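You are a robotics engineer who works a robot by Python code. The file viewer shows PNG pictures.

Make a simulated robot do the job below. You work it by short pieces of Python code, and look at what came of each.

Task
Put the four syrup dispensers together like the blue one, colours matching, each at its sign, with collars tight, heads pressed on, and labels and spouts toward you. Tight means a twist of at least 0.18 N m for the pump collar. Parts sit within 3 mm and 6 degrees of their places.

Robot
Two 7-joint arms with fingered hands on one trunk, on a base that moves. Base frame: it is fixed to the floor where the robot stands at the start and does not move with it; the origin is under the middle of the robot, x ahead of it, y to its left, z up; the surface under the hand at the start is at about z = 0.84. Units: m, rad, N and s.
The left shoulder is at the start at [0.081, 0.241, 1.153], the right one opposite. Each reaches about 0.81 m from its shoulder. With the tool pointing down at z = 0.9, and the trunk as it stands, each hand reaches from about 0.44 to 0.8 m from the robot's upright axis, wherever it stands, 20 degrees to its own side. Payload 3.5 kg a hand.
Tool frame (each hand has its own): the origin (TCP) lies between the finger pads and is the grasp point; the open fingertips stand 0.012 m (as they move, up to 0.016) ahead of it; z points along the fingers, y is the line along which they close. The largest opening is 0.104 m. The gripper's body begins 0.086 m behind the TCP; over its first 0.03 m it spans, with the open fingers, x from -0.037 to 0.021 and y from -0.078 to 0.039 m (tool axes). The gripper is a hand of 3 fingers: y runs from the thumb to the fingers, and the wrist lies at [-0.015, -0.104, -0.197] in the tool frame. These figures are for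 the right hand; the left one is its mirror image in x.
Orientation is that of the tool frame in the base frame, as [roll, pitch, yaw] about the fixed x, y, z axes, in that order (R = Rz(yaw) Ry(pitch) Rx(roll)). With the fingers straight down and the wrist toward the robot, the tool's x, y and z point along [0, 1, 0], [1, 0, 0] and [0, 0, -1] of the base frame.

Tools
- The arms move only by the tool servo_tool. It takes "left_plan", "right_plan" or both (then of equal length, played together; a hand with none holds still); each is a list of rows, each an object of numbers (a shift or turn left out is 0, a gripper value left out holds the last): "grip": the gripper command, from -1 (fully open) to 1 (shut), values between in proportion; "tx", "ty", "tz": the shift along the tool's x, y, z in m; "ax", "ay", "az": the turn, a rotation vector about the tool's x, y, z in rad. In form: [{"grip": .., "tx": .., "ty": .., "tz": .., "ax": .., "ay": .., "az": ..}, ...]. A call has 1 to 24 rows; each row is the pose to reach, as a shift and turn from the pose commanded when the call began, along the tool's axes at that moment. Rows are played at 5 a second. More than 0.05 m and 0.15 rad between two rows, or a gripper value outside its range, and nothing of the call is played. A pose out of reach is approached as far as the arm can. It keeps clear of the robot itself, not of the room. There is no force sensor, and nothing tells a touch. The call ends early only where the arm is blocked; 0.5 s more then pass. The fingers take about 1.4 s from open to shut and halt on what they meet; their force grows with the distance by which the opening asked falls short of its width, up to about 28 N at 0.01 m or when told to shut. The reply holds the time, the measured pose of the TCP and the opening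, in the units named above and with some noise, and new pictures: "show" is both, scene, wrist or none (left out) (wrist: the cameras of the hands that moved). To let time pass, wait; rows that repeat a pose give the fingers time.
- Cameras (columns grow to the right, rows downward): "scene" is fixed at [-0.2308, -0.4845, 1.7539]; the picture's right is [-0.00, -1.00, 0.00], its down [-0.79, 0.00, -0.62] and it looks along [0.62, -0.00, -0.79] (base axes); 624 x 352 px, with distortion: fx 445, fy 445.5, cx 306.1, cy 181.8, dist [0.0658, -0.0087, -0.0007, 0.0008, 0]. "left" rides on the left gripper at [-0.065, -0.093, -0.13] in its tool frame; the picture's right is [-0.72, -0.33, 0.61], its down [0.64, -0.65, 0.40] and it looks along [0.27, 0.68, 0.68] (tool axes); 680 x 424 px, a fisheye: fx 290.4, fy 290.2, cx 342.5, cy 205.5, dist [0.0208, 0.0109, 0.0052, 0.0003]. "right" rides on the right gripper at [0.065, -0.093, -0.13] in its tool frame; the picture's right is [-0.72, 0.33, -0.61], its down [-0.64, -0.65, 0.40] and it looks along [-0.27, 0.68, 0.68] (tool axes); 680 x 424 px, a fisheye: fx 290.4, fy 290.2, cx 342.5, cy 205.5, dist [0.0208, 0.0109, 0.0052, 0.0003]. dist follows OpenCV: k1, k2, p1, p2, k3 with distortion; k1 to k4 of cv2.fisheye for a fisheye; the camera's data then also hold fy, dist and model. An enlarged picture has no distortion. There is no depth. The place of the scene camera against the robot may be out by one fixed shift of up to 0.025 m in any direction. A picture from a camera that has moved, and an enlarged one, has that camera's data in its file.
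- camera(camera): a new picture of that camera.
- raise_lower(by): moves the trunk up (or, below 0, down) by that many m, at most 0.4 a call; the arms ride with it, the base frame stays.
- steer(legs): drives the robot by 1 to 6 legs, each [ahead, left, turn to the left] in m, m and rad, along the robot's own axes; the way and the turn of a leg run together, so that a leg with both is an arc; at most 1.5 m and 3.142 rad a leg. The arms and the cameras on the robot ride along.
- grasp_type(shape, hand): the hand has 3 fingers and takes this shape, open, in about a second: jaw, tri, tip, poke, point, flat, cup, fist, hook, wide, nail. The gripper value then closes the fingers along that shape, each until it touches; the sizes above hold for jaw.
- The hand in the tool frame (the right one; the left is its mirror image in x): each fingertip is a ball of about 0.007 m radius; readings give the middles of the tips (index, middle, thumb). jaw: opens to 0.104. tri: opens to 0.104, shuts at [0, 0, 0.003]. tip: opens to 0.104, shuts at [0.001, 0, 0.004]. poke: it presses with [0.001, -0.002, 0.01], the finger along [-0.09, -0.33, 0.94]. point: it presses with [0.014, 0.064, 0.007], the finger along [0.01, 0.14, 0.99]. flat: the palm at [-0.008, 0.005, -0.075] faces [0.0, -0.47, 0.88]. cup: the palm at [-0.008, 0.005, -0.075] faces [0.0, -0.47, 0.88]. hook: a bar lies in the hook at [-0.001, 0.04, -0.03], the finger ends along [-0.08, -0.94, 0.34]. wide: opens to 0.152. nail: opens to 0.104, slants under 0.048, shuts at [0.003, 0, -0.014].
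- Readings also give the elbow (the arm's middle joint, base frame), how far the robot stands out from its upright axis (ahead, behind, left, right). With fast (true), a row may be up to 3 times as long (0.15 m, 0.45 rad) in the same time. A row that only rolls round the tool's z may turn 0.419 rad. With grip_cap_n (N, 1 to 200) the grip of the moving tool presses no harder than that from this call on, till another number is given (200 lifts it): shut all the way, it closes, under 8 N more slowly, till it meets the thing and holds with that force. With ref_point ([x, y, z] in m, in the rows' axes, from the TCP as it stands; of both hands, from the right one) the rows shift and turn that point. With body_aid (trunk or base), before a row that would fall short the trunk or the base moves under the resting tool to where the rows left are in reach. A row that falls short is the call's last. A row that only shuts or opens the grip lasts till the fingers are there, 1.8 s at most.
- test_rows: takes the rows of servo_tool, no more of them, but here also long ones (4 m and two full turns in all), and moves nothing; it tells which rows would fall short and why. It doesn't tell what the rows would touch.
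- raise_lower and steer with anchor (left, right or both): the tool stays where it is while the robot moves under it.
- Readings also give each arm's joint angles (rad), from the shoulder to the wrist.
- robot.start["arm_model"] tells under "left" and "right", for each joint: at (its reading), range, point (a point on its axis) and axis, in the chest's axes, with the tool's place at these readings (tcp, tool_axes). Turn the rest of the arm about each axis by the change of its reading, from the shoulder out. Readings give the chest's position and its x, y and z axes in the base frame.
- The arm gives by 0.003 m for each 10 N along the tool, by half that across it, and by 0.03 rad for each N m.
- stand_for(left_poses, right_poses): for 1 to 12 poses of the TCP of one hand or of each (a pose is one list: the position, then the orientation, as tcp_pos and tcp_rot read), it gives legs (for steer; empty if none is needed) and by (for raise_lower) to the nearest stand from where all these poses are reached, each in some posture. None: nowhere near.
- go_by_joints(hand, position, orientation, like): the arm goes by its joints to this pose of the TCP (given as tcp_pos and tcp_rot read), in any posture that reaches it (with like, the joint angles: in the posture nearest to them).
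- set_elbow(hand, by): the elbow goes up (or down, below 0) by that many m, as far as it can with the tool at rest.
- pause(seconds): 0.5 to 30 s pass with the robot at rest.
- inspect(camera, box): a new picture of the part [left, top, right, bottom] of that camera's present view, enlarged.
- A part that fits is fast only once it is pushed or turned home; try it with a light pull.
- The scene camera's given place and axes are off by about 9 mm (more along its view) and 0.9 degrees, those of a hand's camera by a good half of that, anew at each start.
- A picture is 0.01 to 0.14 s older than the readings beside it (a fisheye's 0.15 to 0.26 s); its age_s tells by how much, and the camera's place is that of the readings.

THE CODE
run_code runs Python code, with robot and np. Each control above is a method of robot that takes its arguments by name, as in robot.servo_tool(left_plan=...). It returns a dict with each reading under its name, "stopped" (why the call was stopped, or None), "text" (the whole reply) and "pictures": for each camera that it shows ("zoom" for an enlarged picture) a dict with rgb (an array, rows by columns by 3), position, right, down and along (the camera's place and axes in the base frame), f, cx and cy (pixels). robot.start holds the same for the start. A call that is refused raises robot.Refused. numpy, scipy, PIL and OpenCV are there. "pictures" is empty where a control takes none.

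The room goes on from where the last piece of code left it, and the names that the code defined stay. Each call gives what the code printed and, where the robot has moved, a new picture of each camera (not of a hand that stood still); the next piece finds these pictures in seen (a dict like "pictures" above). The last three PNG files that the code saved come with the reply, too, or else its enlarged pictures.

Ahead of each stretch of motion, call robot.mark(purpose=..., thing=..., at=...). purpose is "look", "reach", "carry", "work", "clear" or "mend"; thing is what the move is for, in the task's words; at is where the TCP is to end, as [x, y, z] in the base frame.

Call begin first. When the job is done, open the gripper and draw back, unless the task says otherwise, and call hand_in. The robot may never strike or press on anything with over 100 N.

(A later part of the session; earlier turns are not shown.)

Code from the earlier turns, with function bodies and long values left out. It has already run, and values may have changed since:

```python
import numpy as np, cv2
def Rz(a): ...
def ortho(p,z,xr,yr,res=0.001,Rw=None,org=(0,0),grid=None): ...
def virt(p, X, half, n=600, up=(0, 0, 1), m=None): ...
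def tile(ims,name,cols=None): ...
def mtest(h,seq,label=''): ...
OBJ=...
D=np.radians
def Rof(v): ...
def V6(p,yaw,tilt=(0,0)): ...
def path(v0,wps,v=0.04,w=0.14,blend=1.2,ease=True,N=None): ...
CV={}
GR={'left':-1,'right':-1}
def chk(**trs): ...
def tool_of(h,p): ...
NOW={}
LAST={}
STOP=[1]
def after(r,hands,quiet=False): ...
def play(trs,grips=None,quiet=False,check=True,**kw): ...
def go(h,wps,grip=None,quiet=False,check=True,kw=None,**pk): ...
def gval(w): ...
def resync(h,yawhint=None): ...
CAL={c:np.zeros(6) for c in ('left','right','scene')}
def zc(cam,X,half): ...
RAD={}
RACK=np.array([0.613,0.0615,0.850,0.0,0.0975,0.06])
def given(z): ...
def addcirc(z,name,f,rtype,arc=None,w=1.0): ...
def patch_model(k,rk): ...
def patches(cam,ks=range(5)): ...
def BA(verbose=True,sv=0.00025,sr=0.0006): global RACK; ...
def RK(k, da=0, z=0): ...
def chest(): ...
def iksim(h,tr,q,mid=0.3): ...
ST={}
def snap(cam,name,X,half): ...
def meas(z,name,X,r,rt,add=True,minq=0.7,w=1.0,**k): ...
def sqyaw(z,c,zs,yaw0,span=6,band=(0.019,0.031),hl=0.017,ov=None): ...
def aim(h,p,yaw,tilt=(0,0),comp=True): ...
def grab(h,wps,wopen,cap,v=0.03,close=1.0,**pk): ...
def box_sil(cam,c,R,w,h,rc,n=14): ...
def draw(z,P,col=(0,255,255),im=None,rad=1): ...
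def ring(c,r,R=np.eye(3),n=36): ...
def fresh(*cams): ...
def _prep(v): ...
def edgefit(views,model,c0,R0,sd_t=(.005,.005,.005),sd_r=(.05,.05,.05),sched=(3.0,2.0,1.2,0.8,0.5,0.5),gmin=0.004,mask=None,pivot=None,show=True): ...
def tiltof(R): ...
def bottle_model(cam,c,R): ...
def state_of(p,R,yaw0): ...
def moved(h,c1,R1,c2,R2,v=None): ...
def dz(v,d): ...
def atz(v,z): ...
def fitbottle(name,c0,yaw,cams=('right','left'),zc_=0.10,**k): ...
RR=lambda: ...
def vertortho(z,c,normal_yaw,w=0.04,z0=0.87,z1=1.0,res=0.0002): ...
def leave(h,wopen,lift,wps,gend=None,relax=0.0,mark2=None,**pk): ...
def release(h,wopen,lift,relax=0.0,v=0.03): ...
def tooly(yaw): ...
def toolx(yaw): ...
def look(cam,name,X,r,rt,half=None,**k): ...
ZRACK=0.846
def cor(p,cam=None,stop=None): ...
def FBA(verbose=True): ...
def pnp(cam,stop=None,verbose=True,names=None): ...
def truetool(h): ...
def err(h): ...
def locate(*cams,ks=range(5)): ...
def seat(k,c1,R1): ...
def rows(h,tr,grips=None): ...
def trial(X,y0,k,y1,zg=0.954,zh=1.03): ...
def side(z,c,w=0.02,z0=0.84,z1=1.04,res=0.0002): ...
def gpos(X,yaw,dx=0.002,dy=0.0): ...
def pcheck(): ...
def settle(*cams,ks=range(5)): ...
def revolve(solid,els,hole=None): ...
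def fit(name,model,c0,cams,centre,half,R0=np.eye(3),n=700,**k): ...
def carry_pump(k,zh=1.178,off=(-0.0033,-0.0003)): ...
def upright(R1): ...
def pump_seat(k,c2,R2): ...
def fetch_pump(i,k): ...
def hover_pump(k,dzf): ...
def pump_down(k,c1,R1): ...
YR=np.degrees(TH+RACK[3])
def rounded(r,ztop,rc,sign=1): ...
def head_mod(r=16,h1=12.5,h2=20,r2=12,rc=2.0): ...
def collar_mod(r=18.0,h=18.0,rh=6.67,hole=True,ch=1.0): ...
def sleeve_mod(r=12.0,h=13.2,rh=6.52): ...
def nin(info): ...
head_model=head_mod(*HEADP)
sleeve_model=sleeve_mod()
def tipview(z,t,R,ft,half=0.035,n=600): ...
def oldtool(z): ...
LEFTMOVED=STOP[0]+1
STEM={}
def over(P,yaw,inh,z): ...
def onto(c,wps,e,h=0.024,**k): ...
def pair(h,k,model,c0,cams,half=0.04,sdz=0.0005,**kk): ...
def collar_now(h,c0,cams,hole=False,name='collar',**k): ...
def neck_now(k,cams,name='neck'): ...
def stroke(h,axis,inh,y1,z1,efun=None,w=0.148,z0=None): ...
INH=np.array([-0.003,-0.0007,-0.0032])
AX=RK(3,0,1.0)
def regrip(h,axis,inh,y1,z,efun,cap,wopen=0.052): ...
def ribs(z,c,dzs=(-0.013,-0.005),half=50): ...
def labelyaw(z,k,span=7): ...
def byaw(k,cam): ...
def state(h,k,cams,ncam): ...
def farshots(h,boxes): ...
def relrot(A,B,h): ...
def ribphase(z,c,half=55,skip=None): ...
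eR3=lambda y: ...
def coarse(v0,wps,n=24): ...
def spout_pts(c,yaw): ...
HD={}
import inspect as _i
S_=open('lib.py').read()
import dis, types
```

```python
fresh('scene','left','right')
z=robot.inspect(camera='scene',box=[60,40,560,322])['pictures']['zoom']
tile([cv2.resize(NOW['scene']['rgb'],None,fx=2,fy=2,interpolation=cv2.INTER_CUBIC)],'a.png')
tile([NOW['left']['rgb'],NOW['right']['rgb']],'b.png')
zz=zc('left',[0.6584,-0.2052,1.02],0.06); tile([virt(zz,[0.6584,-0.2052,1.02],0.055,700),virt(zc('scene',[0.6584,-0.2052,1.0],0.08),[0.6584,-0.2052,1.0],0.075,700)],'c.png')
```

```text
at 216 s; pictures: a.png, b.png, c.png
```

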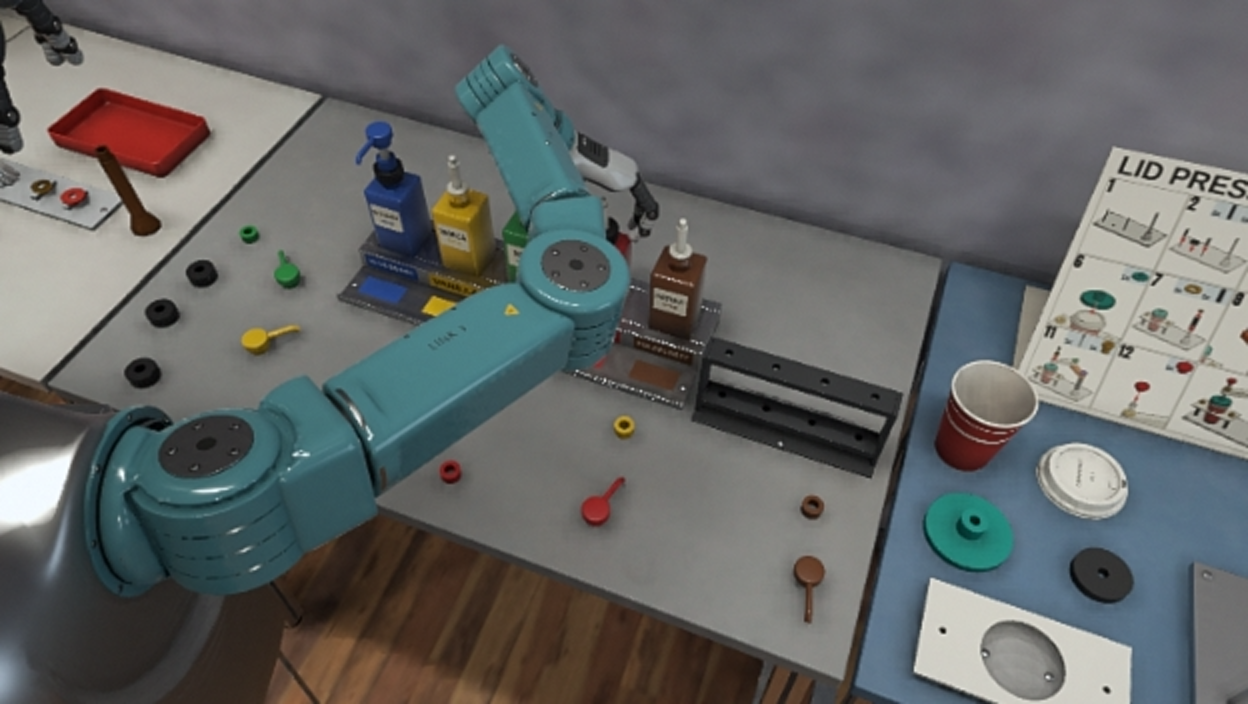

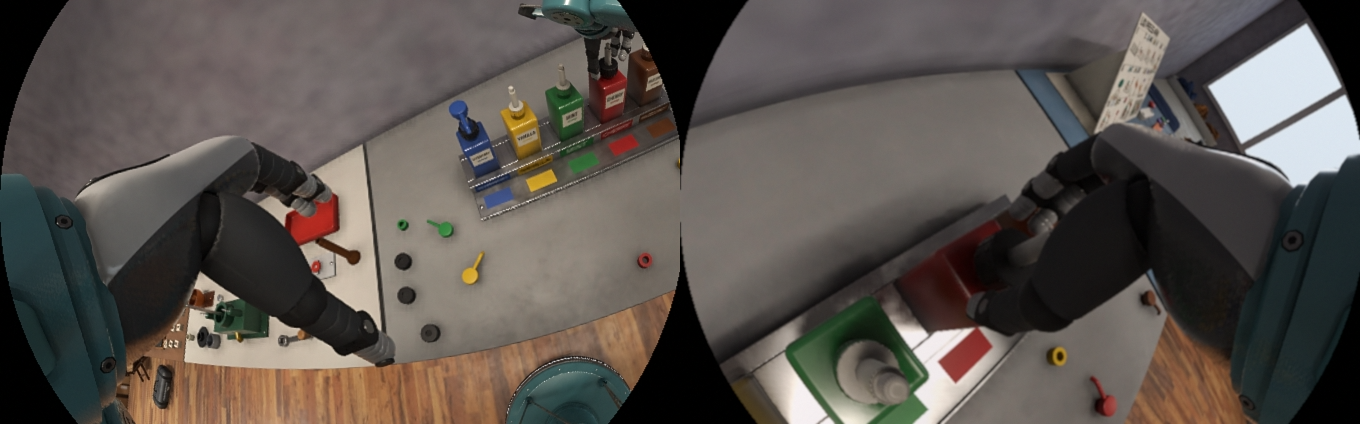

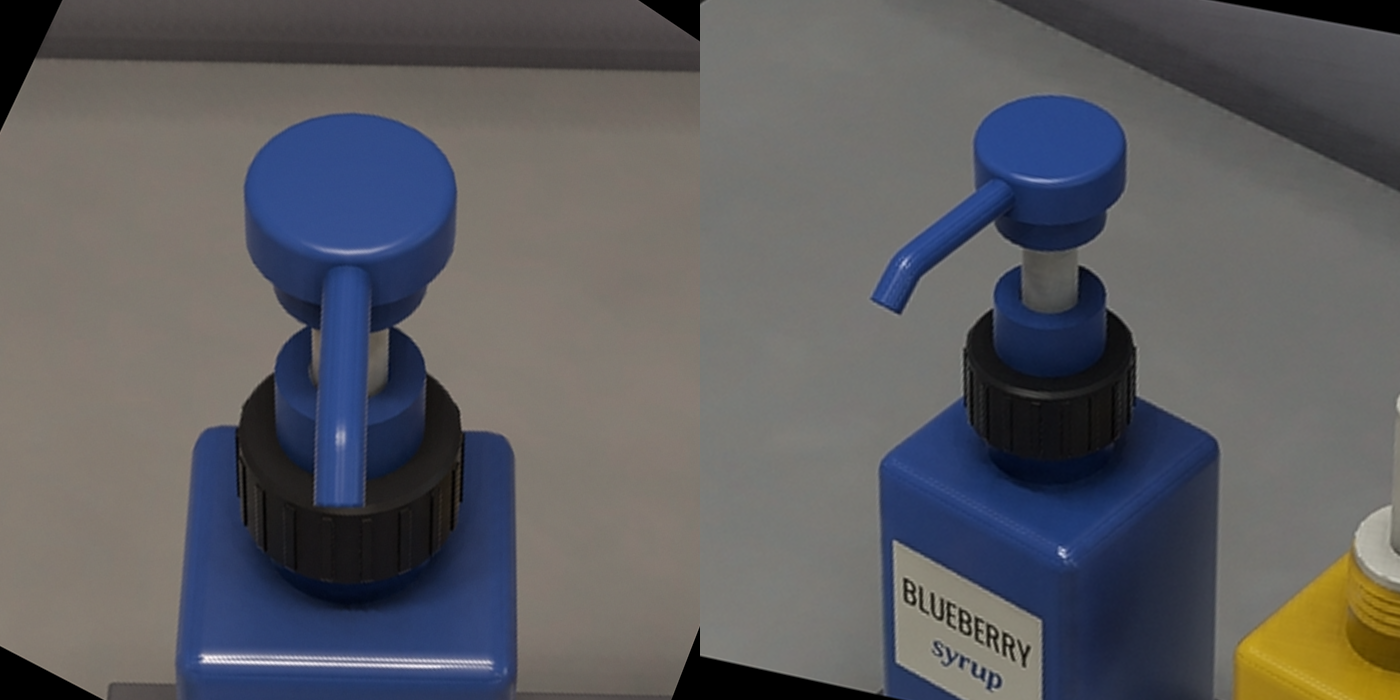

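```python
h='right'; X=OBJ['sl_red']; yaw=52
c=CV[h]; hov=V6([*gpos(X,yaw,0.0015,0.001)[:2],0.876],yaw)
wps=[atz(c,1.075),V6([0.50,-0.445,1.08],-60),V6([0.38,-0.355,1.0],20),atz(hov,0.92),hov]
print(chk(right=coarse(c,wps+[atz(hov,0.853)])))
tr=path(c,wps,v=0.04,w=0.145); print(len(tr)); print(np.round(np.c_[tr[:,:3],np.degrees(tr[:,3])],3))
```

```text
(True, 'every row is in reach')
21
[[  0.555  -0.481   1.016 -90.   ]
 [  0.554  -0.48    1.05  -89.232]
 [  0.541  -0.472   1.076 -82.169]
 [  0.526  -0.462   1.078 -73.892]
 [  0.511  -0.452   1.078 -65.615]
 [  0.496  -0.442   1.076 -57.338]
 [  0.484  -0.433   1.069 -49.061]
 [  0.471  -0.423   1.061 -40.784]
 [  0.459  -0.414   1.053 -32.506]
 [  0.446  -0.405   1.044 -24.229]
 [  0.434  -0.395   1.036 -15.952]
 [  0.422  -0.386   1.028  -7.675]
 [  0.409  -0.377   1.019   0.602]
 [  0.397  -0.368   1.011   8.879]
 [  0.383  -0.357   1.001  17.157]
 [  0.366  -0.346   0.986  25.434]
 [  0.347  -0.332   0.966  33.711]
 [  0.327  -0.318   0.945  41.988]
 [  0.309  -0.305   0.915  49.424]
 [  0.303  -0.301   0.888  51.981]
 [  0.303  -0.301   0.876  52.   ]]
at 216 s; pictures: scene
```

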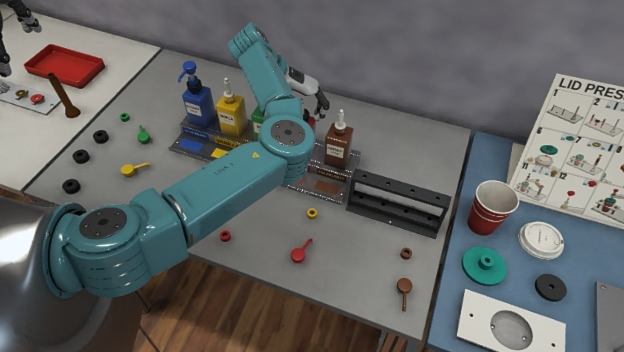

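```python
robot.mark(purpose='reach',thing='red sleeve',at=[float(X[0]),float(X[1]),0.853])
play({h:tr},{h:gval(0.05)},check=False)
settle('right','left','scene')
c1,R1,ov=fit('sl_red',sleeve_model,X,['right','left','scene'],-0.006,0.028,n=500,sd_t=(.003,.003,.0003),sd_r=(1e-4,1e-4,1e-4),sched=(2.5,1.5,0.8,0.4)); tile(ov,'a.png')
c2,R2,ov=fit('sl_red',sleeve_model,X,['right'],-0.006,0.028,n=500,sd_t=(.003,.003,.0003),sd_r=(1e-4,1e-4,1e-4),sched=(2.5,1.5,0.8,0.4))
t,R=truetool(h); print(R.T@(c1-t),R.T@(c2-t))
```

```text
right tcp [ 0.3013 -0.3024  0.8781] -cmd mm [-1.2 -1.4  2.1] rot mrad [ 0.9 -1.3  1. ] yaw 52.0 open 0.0494 q [1.044, 1.658, -1.59, 2.33, 1.286, -0.436, -0.246] t 220.3
right settled: true-cmd [-1.2 -0.8  2. ] [ 0.6 -0.   2. ] pnp [ 0.2 -0.3  0.3  0.8 -1.7 -0.5] 2
left settled: true-cmd [-1.1 -0.4  1.1] [ 1.3  0.2 -1.5] pnp [-0.4  0.2 -0.1  0.  -0.9  1.5] 4
sl_red [ 0.3033 -0.3032  0.8526] tilt [-0. -0.] inliers [(76, 78), (48, 78), (9, 78)] sd [0.04 0.03 0.07 0.1  0.1  0.1 ]
sl_red [ 0.3033 -0.3033  0.8527] tilt [-0.  0.] inliers [(77, 78)] sd [0.15 0.06 0.23 0.1  0.1  0.1 ]
[-0.0025  0.0001  0.0255] [-0.0025  0.      0.0254]
at 221 s; pictures: scene, right, a.png
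```

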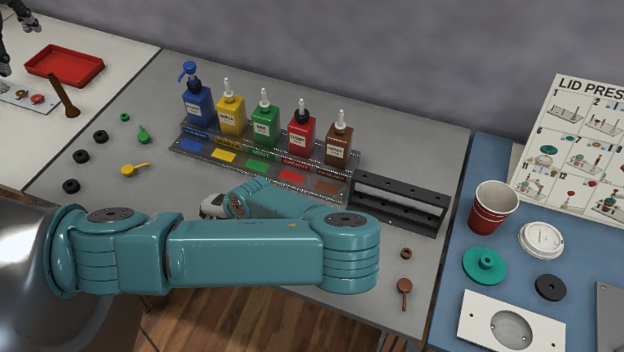

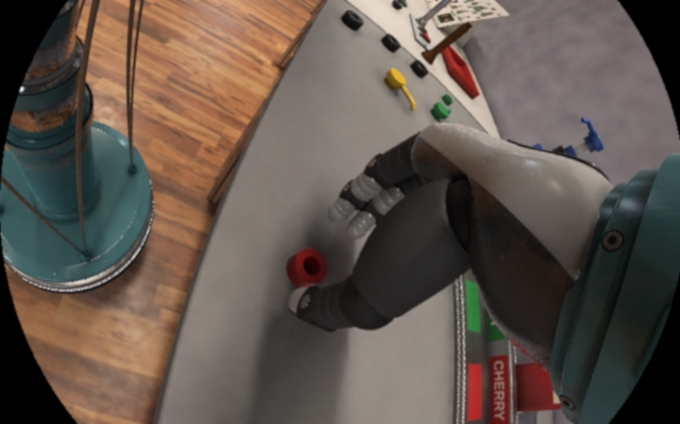

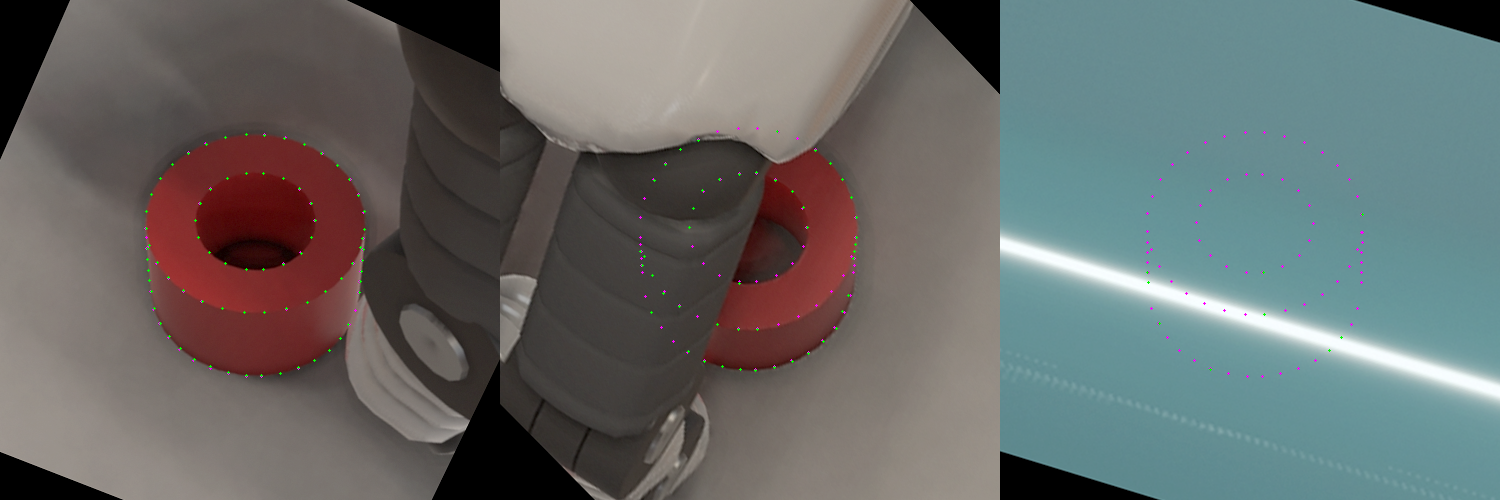

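```python
OBJ['sl_red']=np.array([*c1[:2],0.853])
g=aim(h,[*gpos(c1,yaw,0.0022,0.0003)[:2],0.8528],yaw); g[4:]=0
grab(h,[g],0.042,10)
settle('right')
c1,R1,ov=fit('sl_red',sleeve_model,OBJ['sl_red'],['right','left'],-0.006,0.028,n=600,sd_t=(.003,.003,.001),sd_r=(.02,.02,1e-4),sched=(2.5,1.5,0.8,0.4)); tile(ov,'a.png')
t,R=truetool(h); print(R.T@(c1-t),LAST['right_fingertips'],LAST['right_opening'])
```

```text
right tcp [ 0.3019 -0.3015  0.8542] -cmd mm [-1.1 -0.7  3.5] rot mrad [-0.3 -1.2  2.6] yaw 51.9 open 0.0233 q [1.004, 1.602, -1.625, 2.276, 1.192, -0.38, -0.195] t 222.8
right settled: true-cmd [-1. -0.  3.] [0.6 1.3 3.6] pnp [-0.2  0.1  0.6  0.4 -3.1  0.6] 1
sl_red [ 0.3026 -0.3042  0.8528] tilt [ 5.3 -1.3] inliers [(60, 78), (45, 78)] sd [0.04 0.05 0.07 6.86 5.32 0.1 ]
[-0.0025 -0.0023  0.0009] [[0.0064, 0.0118, 0.0045], [-0.0112, 0.0146, 0.0041], [-0.0006, -0.0206, 0.0045]] 0.0145
at 223 s; pictures: scene, right, a.png
```

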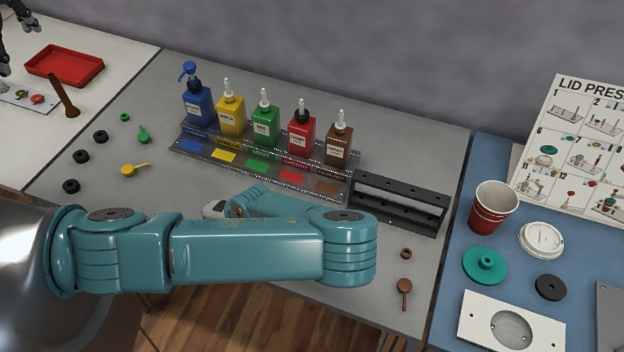

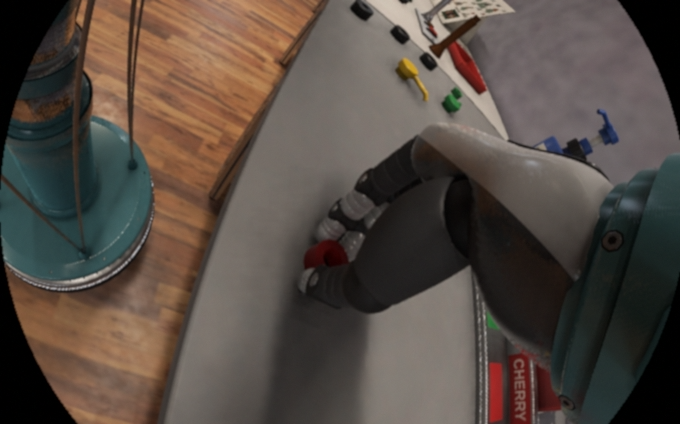

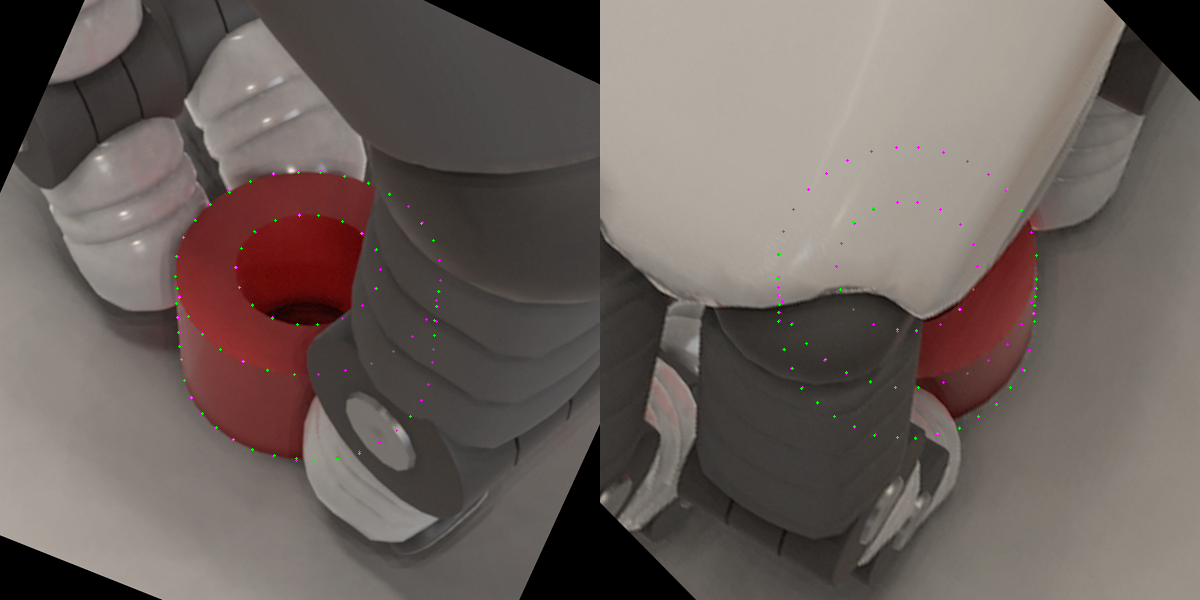

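```python
inh=R.T@(c1-t); AXR=np.array([0.5515,-0.4791])
yp=40; c=CV[h]; e=over([*AXR,0],yp,inh,1.0635)
wps=[dz(c,0.04),V6([0.42,-0.39,1.04],46),V6([0.49,-0.44,1.085],42)]
tr=onto(c,wps,e,h=0.022,v=0.042)
print(chk(right=coarse(c,wps+[e,atz(e,1.012)]))); print(np.round(np.c_[tr[:,:3],np.degrees(tr[:,3])],3))
robot.mark(purpose='carry',thing='red sleeve onto the red pump stem',at=[float(e[0]),float(e[1]),1.016])
play({h:tr})
settle('right','left','scene')
stem2=revolve([(-18,0,18),(0,34.3,6),(34.3,43.2,4)],[('c',6.0,2,31,12),('c',4.0,36,41,4),('a',17.4,-0.25,112,176,8),('a',18,-17.9,4,72,8),('c',18.25,-15,-3,6)])
def pair2(h,k,model,c0,cams,base,bmodel,half=0.03,sdz=0.0007,hcams=None):
    c1,R1,o1=fit('held',model,c0,hcams or cams,-0.007,half,n=560,sd_t=(.002,.002,sdz),sd_r=(.025,.025,1e-4),sched=(2.5,1.5,0.8,0.4))
    cs,Rs,o2=fit('stem',bmodel,base,cams,0.014,0.038,n=560,sd_t=(.001,.001,.0003),sd_r=(.004,.004,1e-4),sched=(1.5,0.8,0.4))
    tile(o1+o2,'a.png',len(o2)); tip=cs+Rs@[0,0,1.0358-cs[2]]; print('stem at step',tip,'held-stem mm',np.round((c1-tip)*1e3,1)); return c1,R1,cs,Rs
t,R=truetool(h)
c1,R1,cs,Rs=pair2(h,3,sleeve_model,t+R@inh,['right','left','scene'],[*AXR,1.0015],stem2)
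print(R.T@(c1-t))
```

```text
(True, 'every row is in reach')
[[ 0.304 -0.302  0.869 51.825]
 [ 0.315 -0.31   0.9   51.288]
 [ 0.334 -0.325  0.931 50.307]
 [ 0.357 -0.342  0.959 49.187]
 [ 0.379 -0.359  0.988 48.068]
 [ 0.401 -0.376  1.016 46.927]
 [ 0.426 -0.394  1.041 45.601]
 [ 0.454 -0.414  1.062 44.071]
 [ 0.484 -0.435  1.077 42.51 ]
 [ 0.517 -0.456  1.084 41.147]
 [ 0.541 -0.47   1.085 40.336]
 [ 0.552 -0.476  1.086 40.   ]
 [ 0.552 -0.476  1.077 40.   ]
 [ 0.552 -0.476  1.069 40.   ]
 [ 0.552 -0.476  1.064 40.   ]]
right tcp [ 0.5515 -0.4764  1.0638] -cmd mm [-0.2 -0.7  0.3] rot mrad [-0.9  2.2  2.8] yaw 40.0 open 0.014 q [1.515, 1.134, -1.157, 1.087, 1.838, -1.307, -0.796] t 226.8
right settled: true-cmd [-0.   0.7 -0.3] [0.7 3.6 2.3] pnp [-0.4 -1.   0.5  0.5 -0.7  1.5] 4
left settled: true-cmd [-1.1 -0.3  1.1] [ 1.3  0.2 -2. ] pnp [-0.5  0.2 -0.1  0.3 -0.7  1.9] 5
held [ 0.5527 -0.4781  1.0626] tilt [ 9.  28.1] inliers [(56, 78), (53, 78), (55, 78)] sd [0.05 0.03 0.05 4.2  4.25 0.1 ]
stem [ 0.5517 -0.4788  1.0017] tilt [-5.2  5.8] inliers [(56, 72), (55, 72), (51, 72)] sd [0.05 0.03 0.08 1.34 1.98 0.1 ]
stem at step [ 0.5519 -0.4786  1.0358] held-stem mm [ 0.7  0.6 26.8]
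[-0.003  -0.0012  0.0006]
at 227 s; pictures: scene, right, a.png
```

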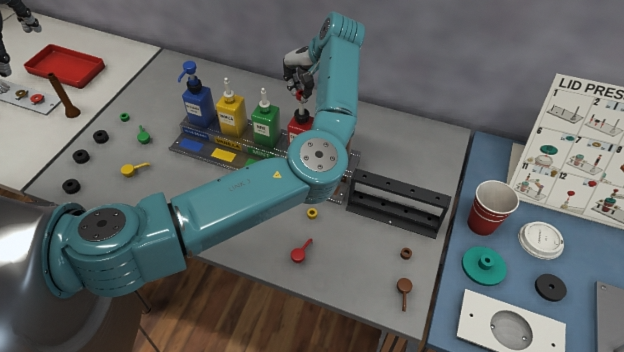

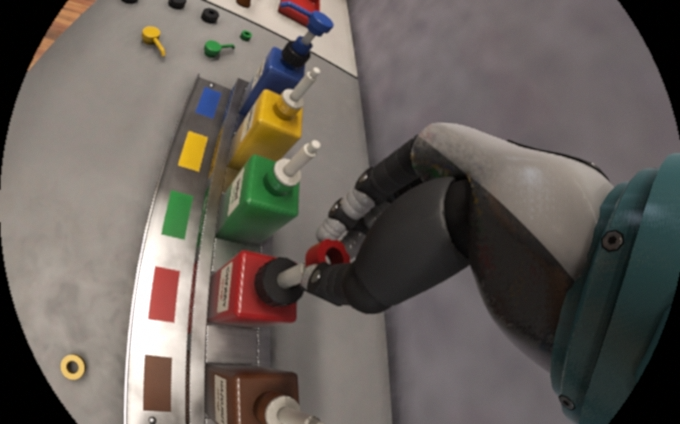

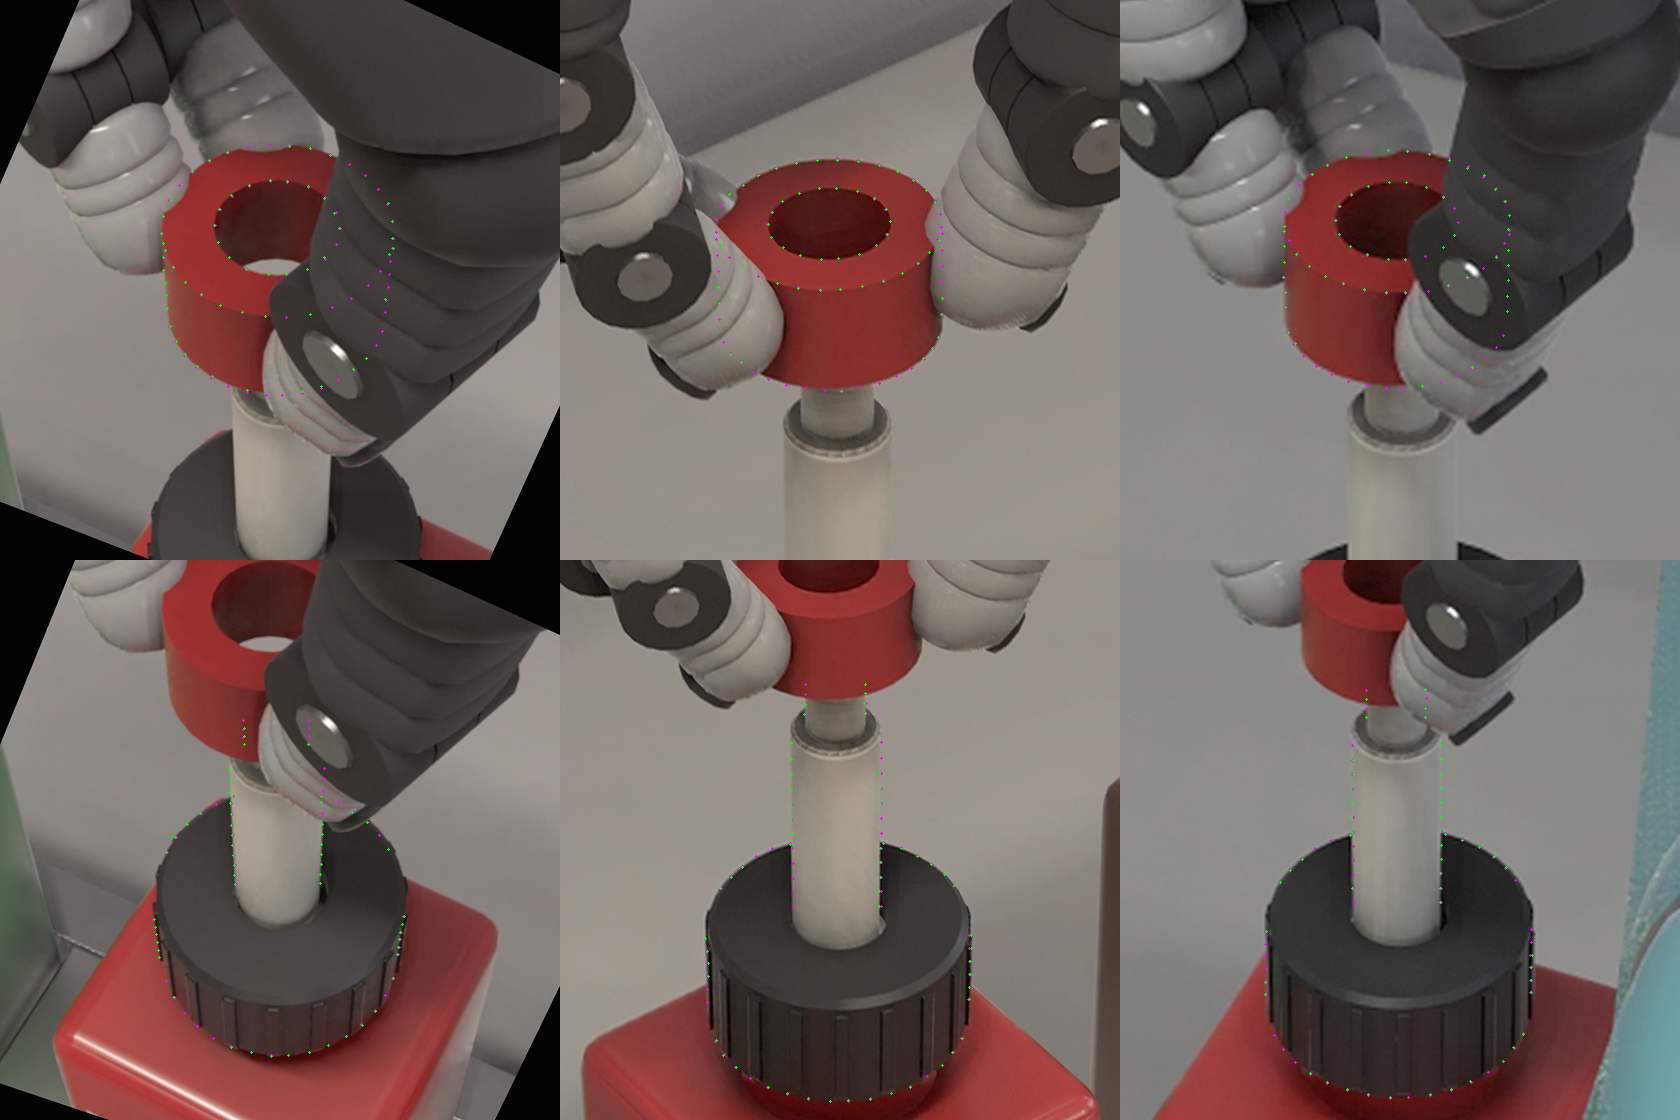

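```python
stem3=revolve([(-40,0,6),(0,9,4)],[('c',6.0,-30,-1.5,14),('c',4.0,1.5,7,5),('a',5.8,0,5,120,10)])
def stem_now(c0,cams,name='step'):
    cs,Rs,o2=fit(name,stem3,c0,cams,-0.008,0.026,n=560,sd_t=(.001,.001,.0003),sd_r=(.006,.006,1e-4),sched=(1.2,0.7,0.35)); return cs,Rs,o2
cs,Rs,o2=stem_now([0.5519,-0.4786,1.0358],['right','left','scene']); tile(o2,'a.png')
print('bottom - step',(c1+R1@[0,0,-0.0132]-cs)*1e3)
```

```text
step [ 0.5519 -0.4786  1.0361] tilt [-0.5  0.7] inliers [(42, 58), (49, 58), (45, 58)] sd [0.06 0.04 0.08 2.33 3.06 0.1 ]
bottom - step [ 0.3943  0.6776 13.3721]
at 227 s; pictures: a.png
```

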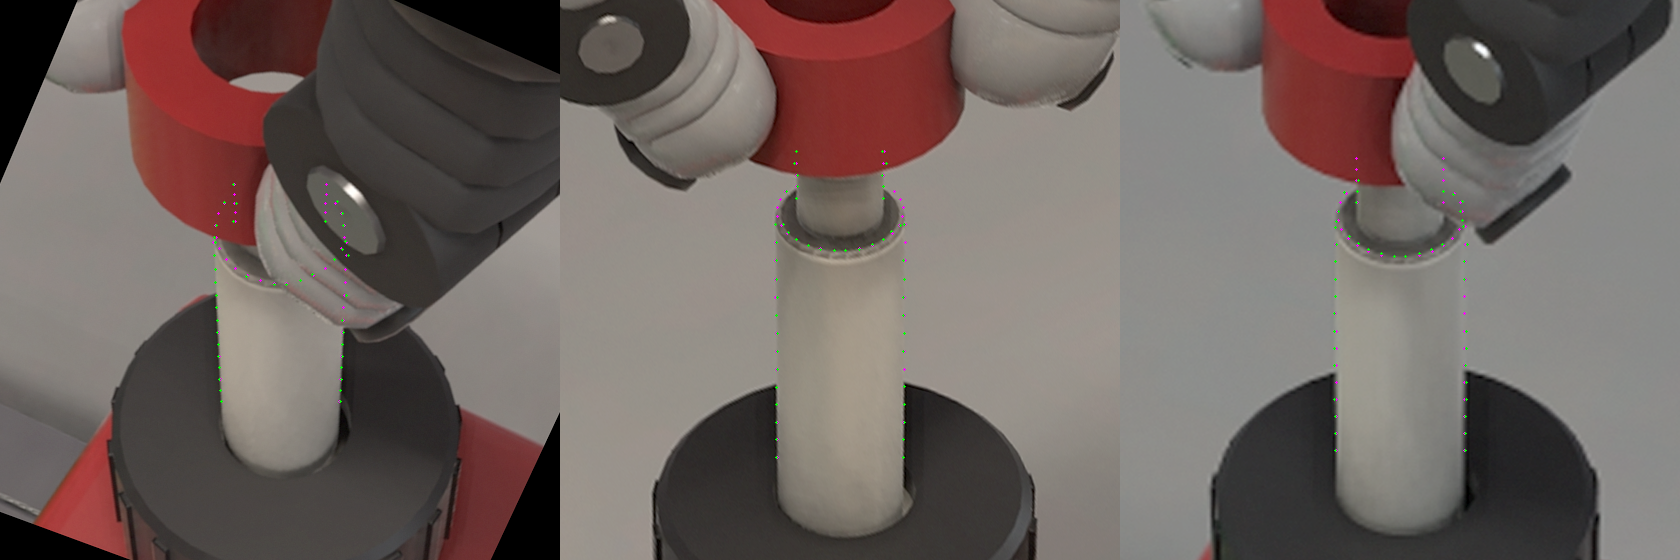

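```python
STEP={3:cs.copy()}
tgt=np.array([cs[0],cs[1],1.0575]); a=moved(h,c1,R1,tgt,upright(R1))
print(a-CV[h])
tr=np.array([atz(a,(a[2]+CV[h][2])/2+0.001),a,dz(a,-0.005),dz(a,-0.009),dz(a,-0.0125)])
play({h:tr})
t,R=tool_of(h,NOW[h]); print('z err',(t-CV[h][:3])*1e3, LAST['right_tcp_pos'])
if abs(LAST['right_tcp_pos'][2]-CV[h][2])<0.0015:
    e=dz(a,1.0147-1.0575-0.0003); go(h,[e],v=0.012)
    settle('right','left','scene'); t,R=truetool(h)
    c1,R1,o1=fit('held',sleeve_model,t+R@inh,['right','left','scene'],-0.007,0.03,n=560,sd_t=(.002,.002,.002),sd_r=(.025,.025,1e-4),sched=(2.5,1.5,0.8,0.4)); tile(o1,'a.png')
```

```text
[-0.0008 -0.0006 -0.0052  0.     -0.009  -0.0281]
right tcp [ 0.5504 -0.4753  1.0458] -cmd mm [-0.4  1.   0. ] rot mrad [0.9 0.3 2.1] yaw 40.0 open 0.014 q [1.454, 1.169, -1.15, 1.143, 1.85, -1.23, -0.81] t 228.7
z err [-0.4436  0.995   0.0036] [0.5515, -0.4747, 1.0449]
right tcp [ 0.5511 -0.476   1.0159] -cmd mm [0.3 0.3 0.7] rot mrad [2.6 0.3 1.7] yaw 40.0 open 0.014 q [1.379, 1.169, -1.148, 1.143, 1.868, -1.164, -0.845] t 230.0
right settled: true-cmd [-0.2  1.2  0.7] [3.5 1.1 3. ] pnp [-0.4 -0.6  0.   1.5 -1.4  0.2] 5
left settled: true-cmd [-1.1 -0.4  1.1] [ 1.3  0.2 -1.5] pnp [-0.5  0.2 -0.1 -0.  -1.1  1.5] 4
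held [ 0.5516 -0.4783  1.0152] tilt [7.9 5.1] inliers [(50, 78), (49, 78), (62, 78)] sd [0.06 0.04 0.07 4.79 5.41 0.1 ]
at 231 s; pictures: scene, right, a.png
```

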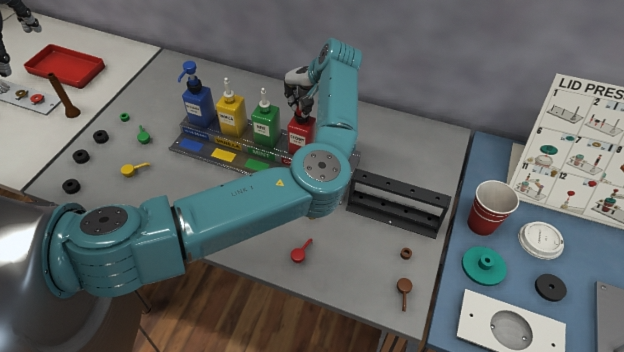

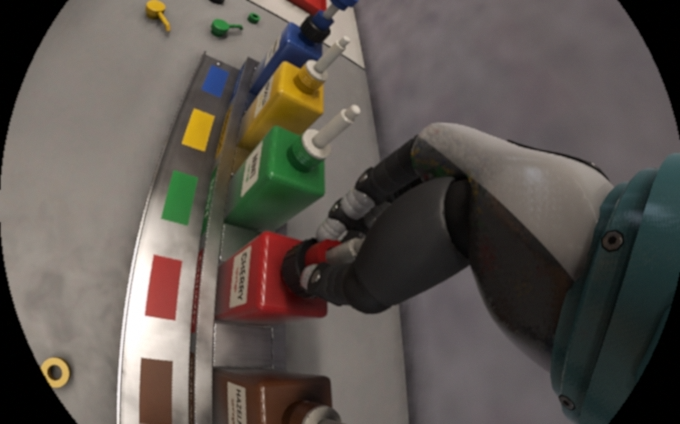

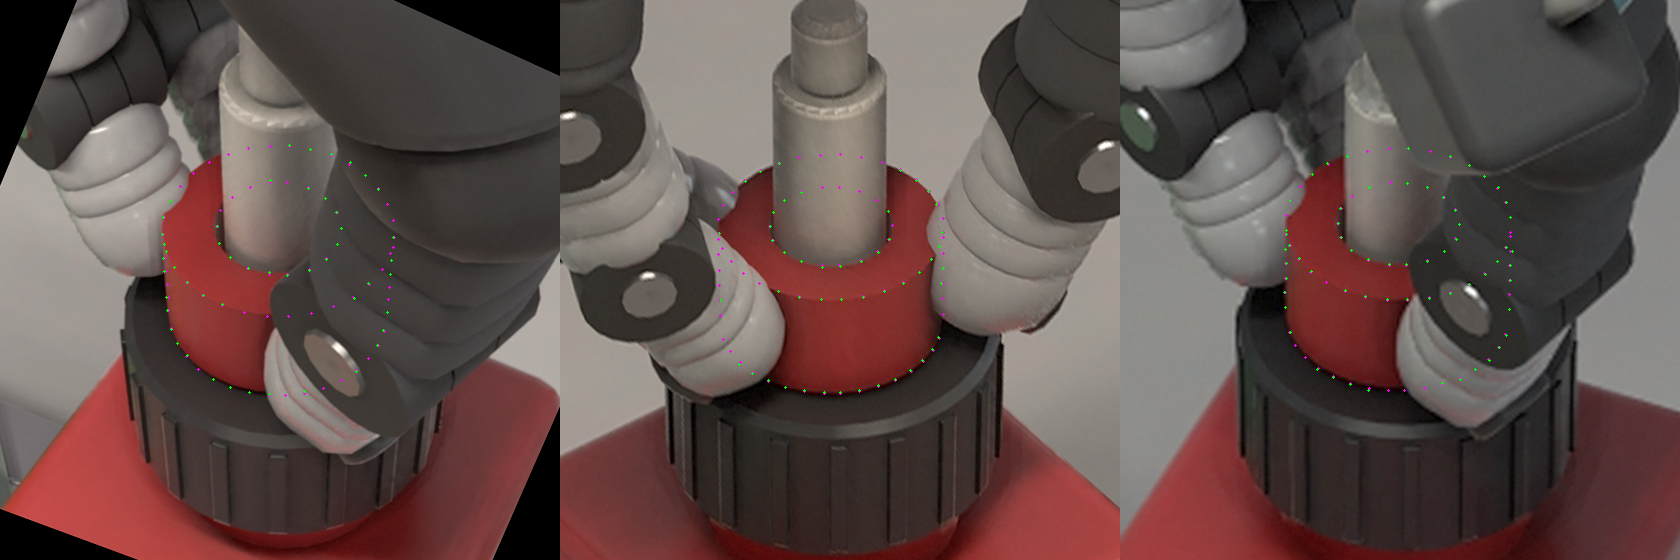

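```python
B0=np.array([0.6584,-0.2052,1.0568])
vs=[]
for cam in ('right','scene','left'):
    z=zc(cam,B0+0.02*tooly(YR+180)-[0,0,0.008],0.05)
    if z is None: continue
    ST['bluehead',cam,STOP[0]]=z
    vs.append(z)
ims_=[vertortho(z,B0+0.02*tooly(YR+180),YR+90,0.045,1.02,1.065,res=0.00015) for z in vs[:2]]
X=HD['red'][0]
ims_+=[ortho(z,B0[2]-0.0065,(-0.065,0.025),(-0.045,0.045),res=0.0002,Rw=Rz(D(YR)),org=B0[:2]) for z in vs]
tile(ims_,'a.png',3)
zs=[zc(c,X+[0.015,-0.01,-0.005],0.055) for c in ('scene','right','left')]
tile([ortho(z,0.8545,(-0.06,0.06),(-0.06,0.06),res=0.00025,org=X[:2]) for z in zs if z is not None],'b.png')
```

```text
at 231 s; pictures: a.png, b.png
```

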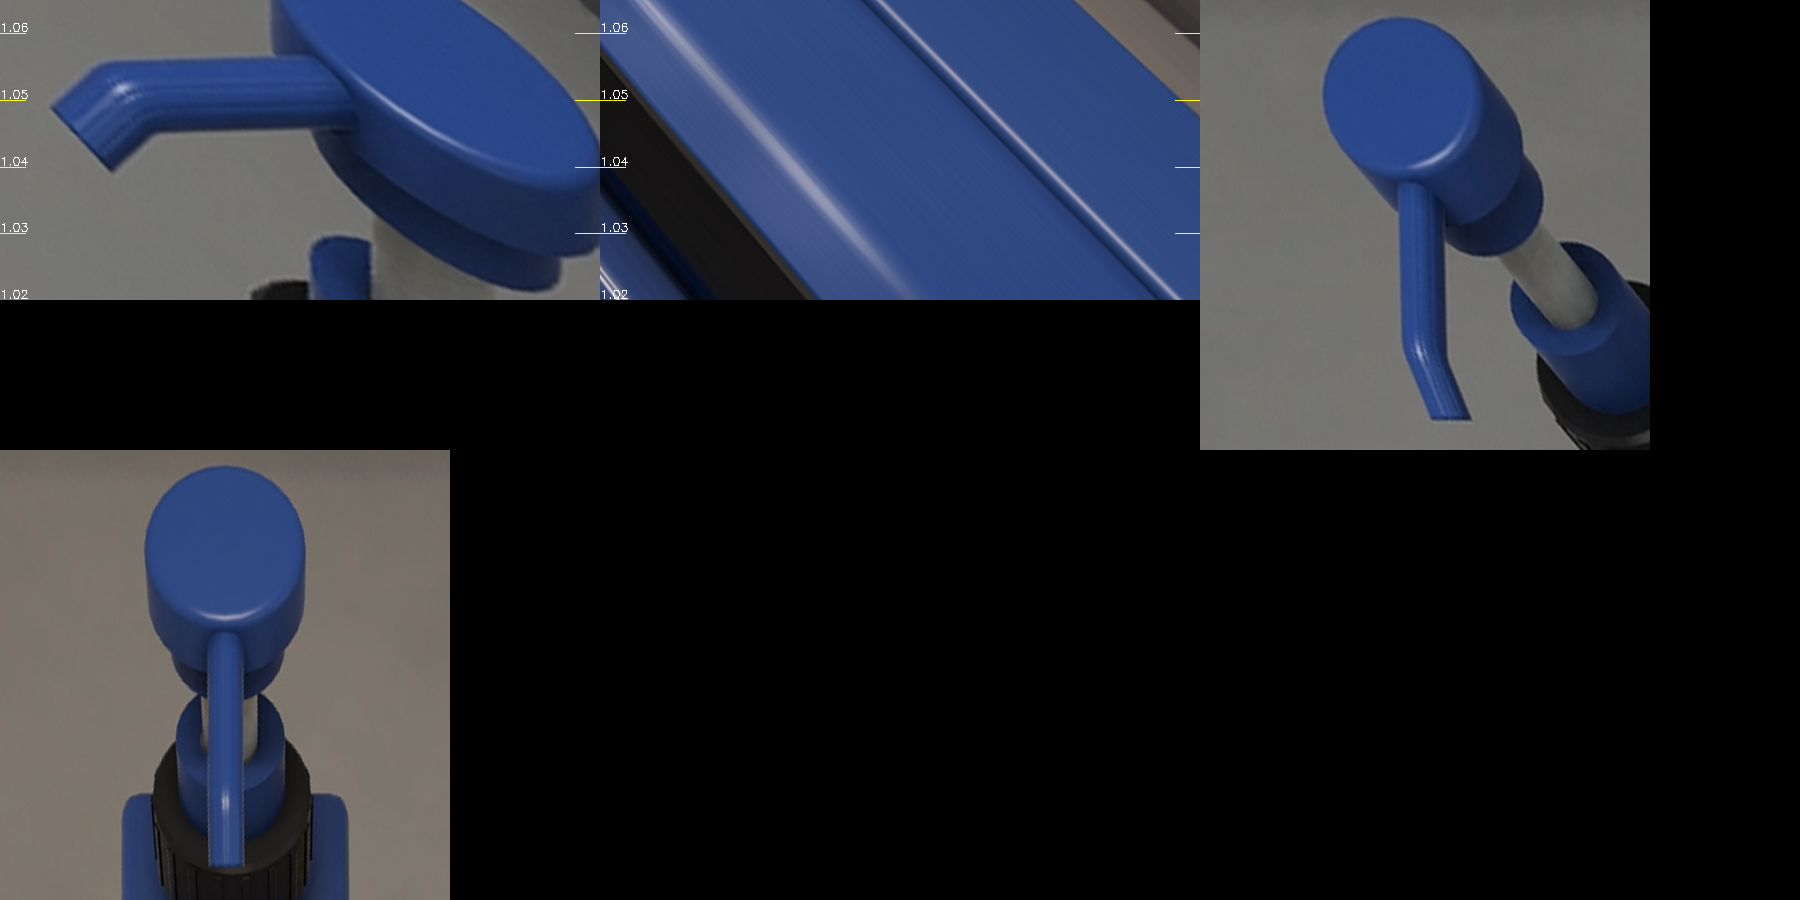

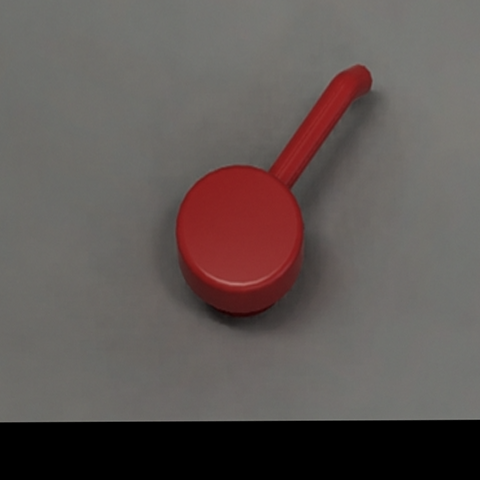

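```python
def headsp_mod(zs=-0.0058,sl=-0.01,rs=0.0035,skirt=True):
    base=head_model
    def model(cam,c,R):
        P,N=base(cam,c,R); d=R.T@(np.array(cam)-c); P=list(P);N=list(N)
        for s in np.linspace(0.020,0.042,12):
            q=np.array([s,0,zs+sl*(s-0.016)]); v=d-q; v/=np.linalg.norm(v); n=np.cross([1,0,0],v); nn=np.linalg.norm(n); n/=nn
            # hidden by the disc?
            Q=q+v*np.arange(0.002,0.06,0.001)[:,None]
            if ((np.hypot(Q[:,0],Q[:,1])<0.018)&(Q[:,2]<0.002)).any(): continue
            for sg in (-1,1): P.append(q+sg*rs*n); N.append(sg*n)
        return np.array(P),np.array(N)
    return model
HSP=headsp_mod()
def head_fit(name,c0,sp0,cams,sd_t=(.002,.002,.001),sd_r=(.02,.02,.08),half=0.05,n=640,sched=(3,1.8,0.8,0.4),R0=None,png='a.png'):
    vs=[]; R0=Rz(D(sp0)) if R0 is None else R0; cb=np.array(c0)+R0@[0.014,0,-0.008]
    for cam in cams:
        z=snap(cam,name,cb,half*1.05)
        if z is not None: vs.append(virt(z,cb,half,n))
    c1,R1,ov,info=edgefit(vs,HSP,c0,R0,sd_t=sd_t,sd_r=sd_r,sched=sched)
    sp=np.degrees(np.arctan2(R1[1,0],R1[0,0])); print(name,c1,'spout %.1f'%sp,'tilt',np.round(tiltof(R1)*1e3,1),info)
    if png: tile(ov,png)
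    return c1,R1,sp
cb_,Rb_,spb=head_fit('blue',B0,YR+180,['right','scene','left'],png='a.png')
cr,Rr,spr=head_fit('red',HD['red'][0],-35,['scene','left'],sd_t=(.002,.002,.0002),sd_r=(1e-3,1e-3,.08),png='b.png')
```

```text
blue [ 0.6584 -0.2053  1.0568] spout 158.5 tilt [-3.8  0.4] inliers [(83, 94), (81, 92)] sd [0.09 0.05 0.06 5.24 3.39 1.83]
red [ 0.2495 -0.4727  0.8611] spout -34.7 tilt [-0. -0.] inliers [(67, 84)] sd [0.11 0.04 0.2  1.   0.99 2.03]
at 231 s; pictures: a.png, b.png
```

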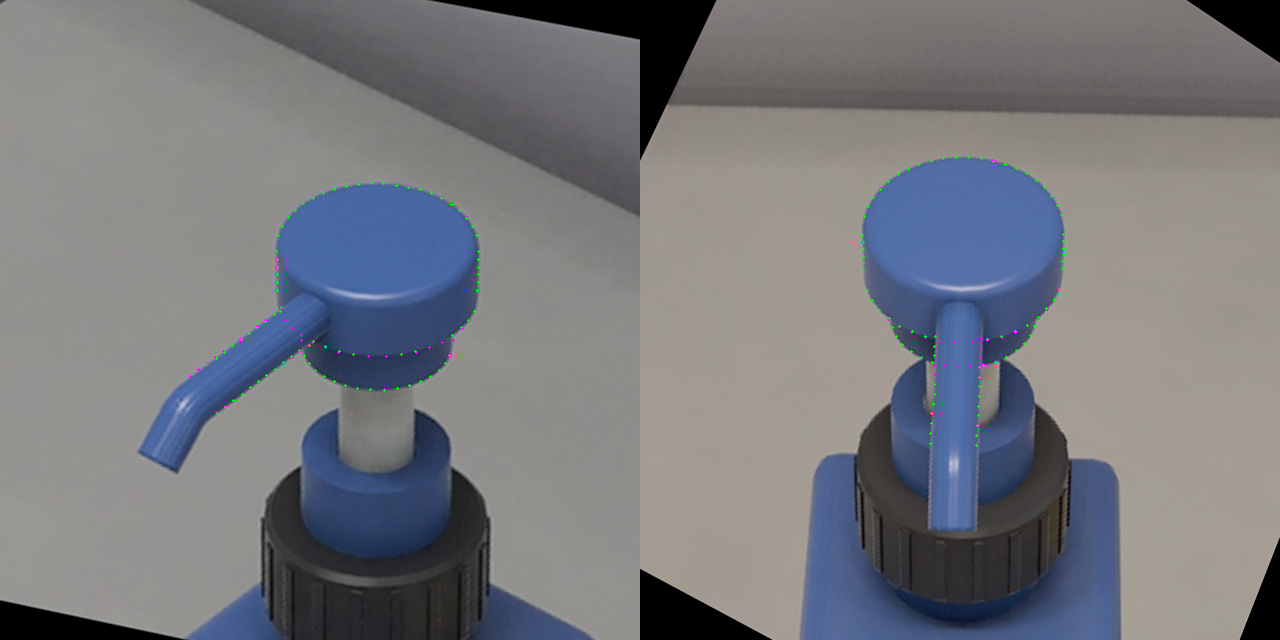

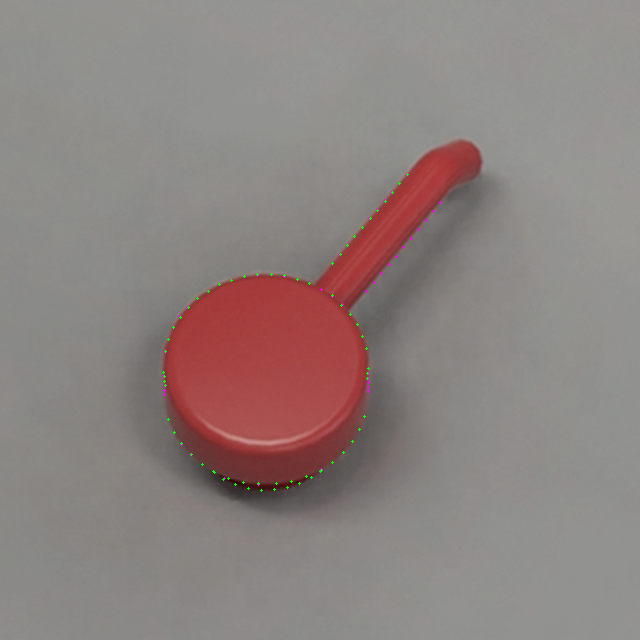

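```python
HD['red'][0]=cr; HD['red'][1]=spr
SPT=YR+180
c=CV[h]
for yk,dy in ((55,-166.6),(65,-166.6),(75,-166.6),(45,-166.6),(-125,193.4),(-110,193.4),(-140,193.4)):
    hov=V6([*gpos(cr,yk,0.0025,0.001)[:2],0.885],yk)
    w1=[atz(c,1.075),V6([0.42,-0.475,1.05],(40+yk)/2),atz(hov,0.93),atz(hov,0.856)]
    e=over([*STEP[3][:2],0],yk+dy,INH,1.07)
    w2=[atz(hov,0.92),V6([0.38,-0.475,1.06],yk+dy*0.55),atz(e,1.09),atz(e,1.045)]
    print(yk,round(yk+dy),chk(right=coarse(c,w1+w2)))
```

```text
55 -112 (True, 'every row is in reach')
65 -102 (True, 'every row is in reach')
75 -92 (True, 'every row is in reach')
45 -122 (True, 'every row is in reach')
-125 68 (True, 'every row is in reach')
-110 83 (False, 'right hand would fall short: row 13, 14 (row 13: the arm is stretched; short by 0.012 m and 0.087 rad; the last pose is in reach with the trunk moved by -0.15 m')
-140 53 (False, 'right hand would fall short: row 7, 8, 9 (row 7: joint 6, 7 at its end (1 is at the shoulder); short by 0.018 m and 0.14 rad; another posture of the arm reaches the last pose')
at 231 s; pictures: scene
```

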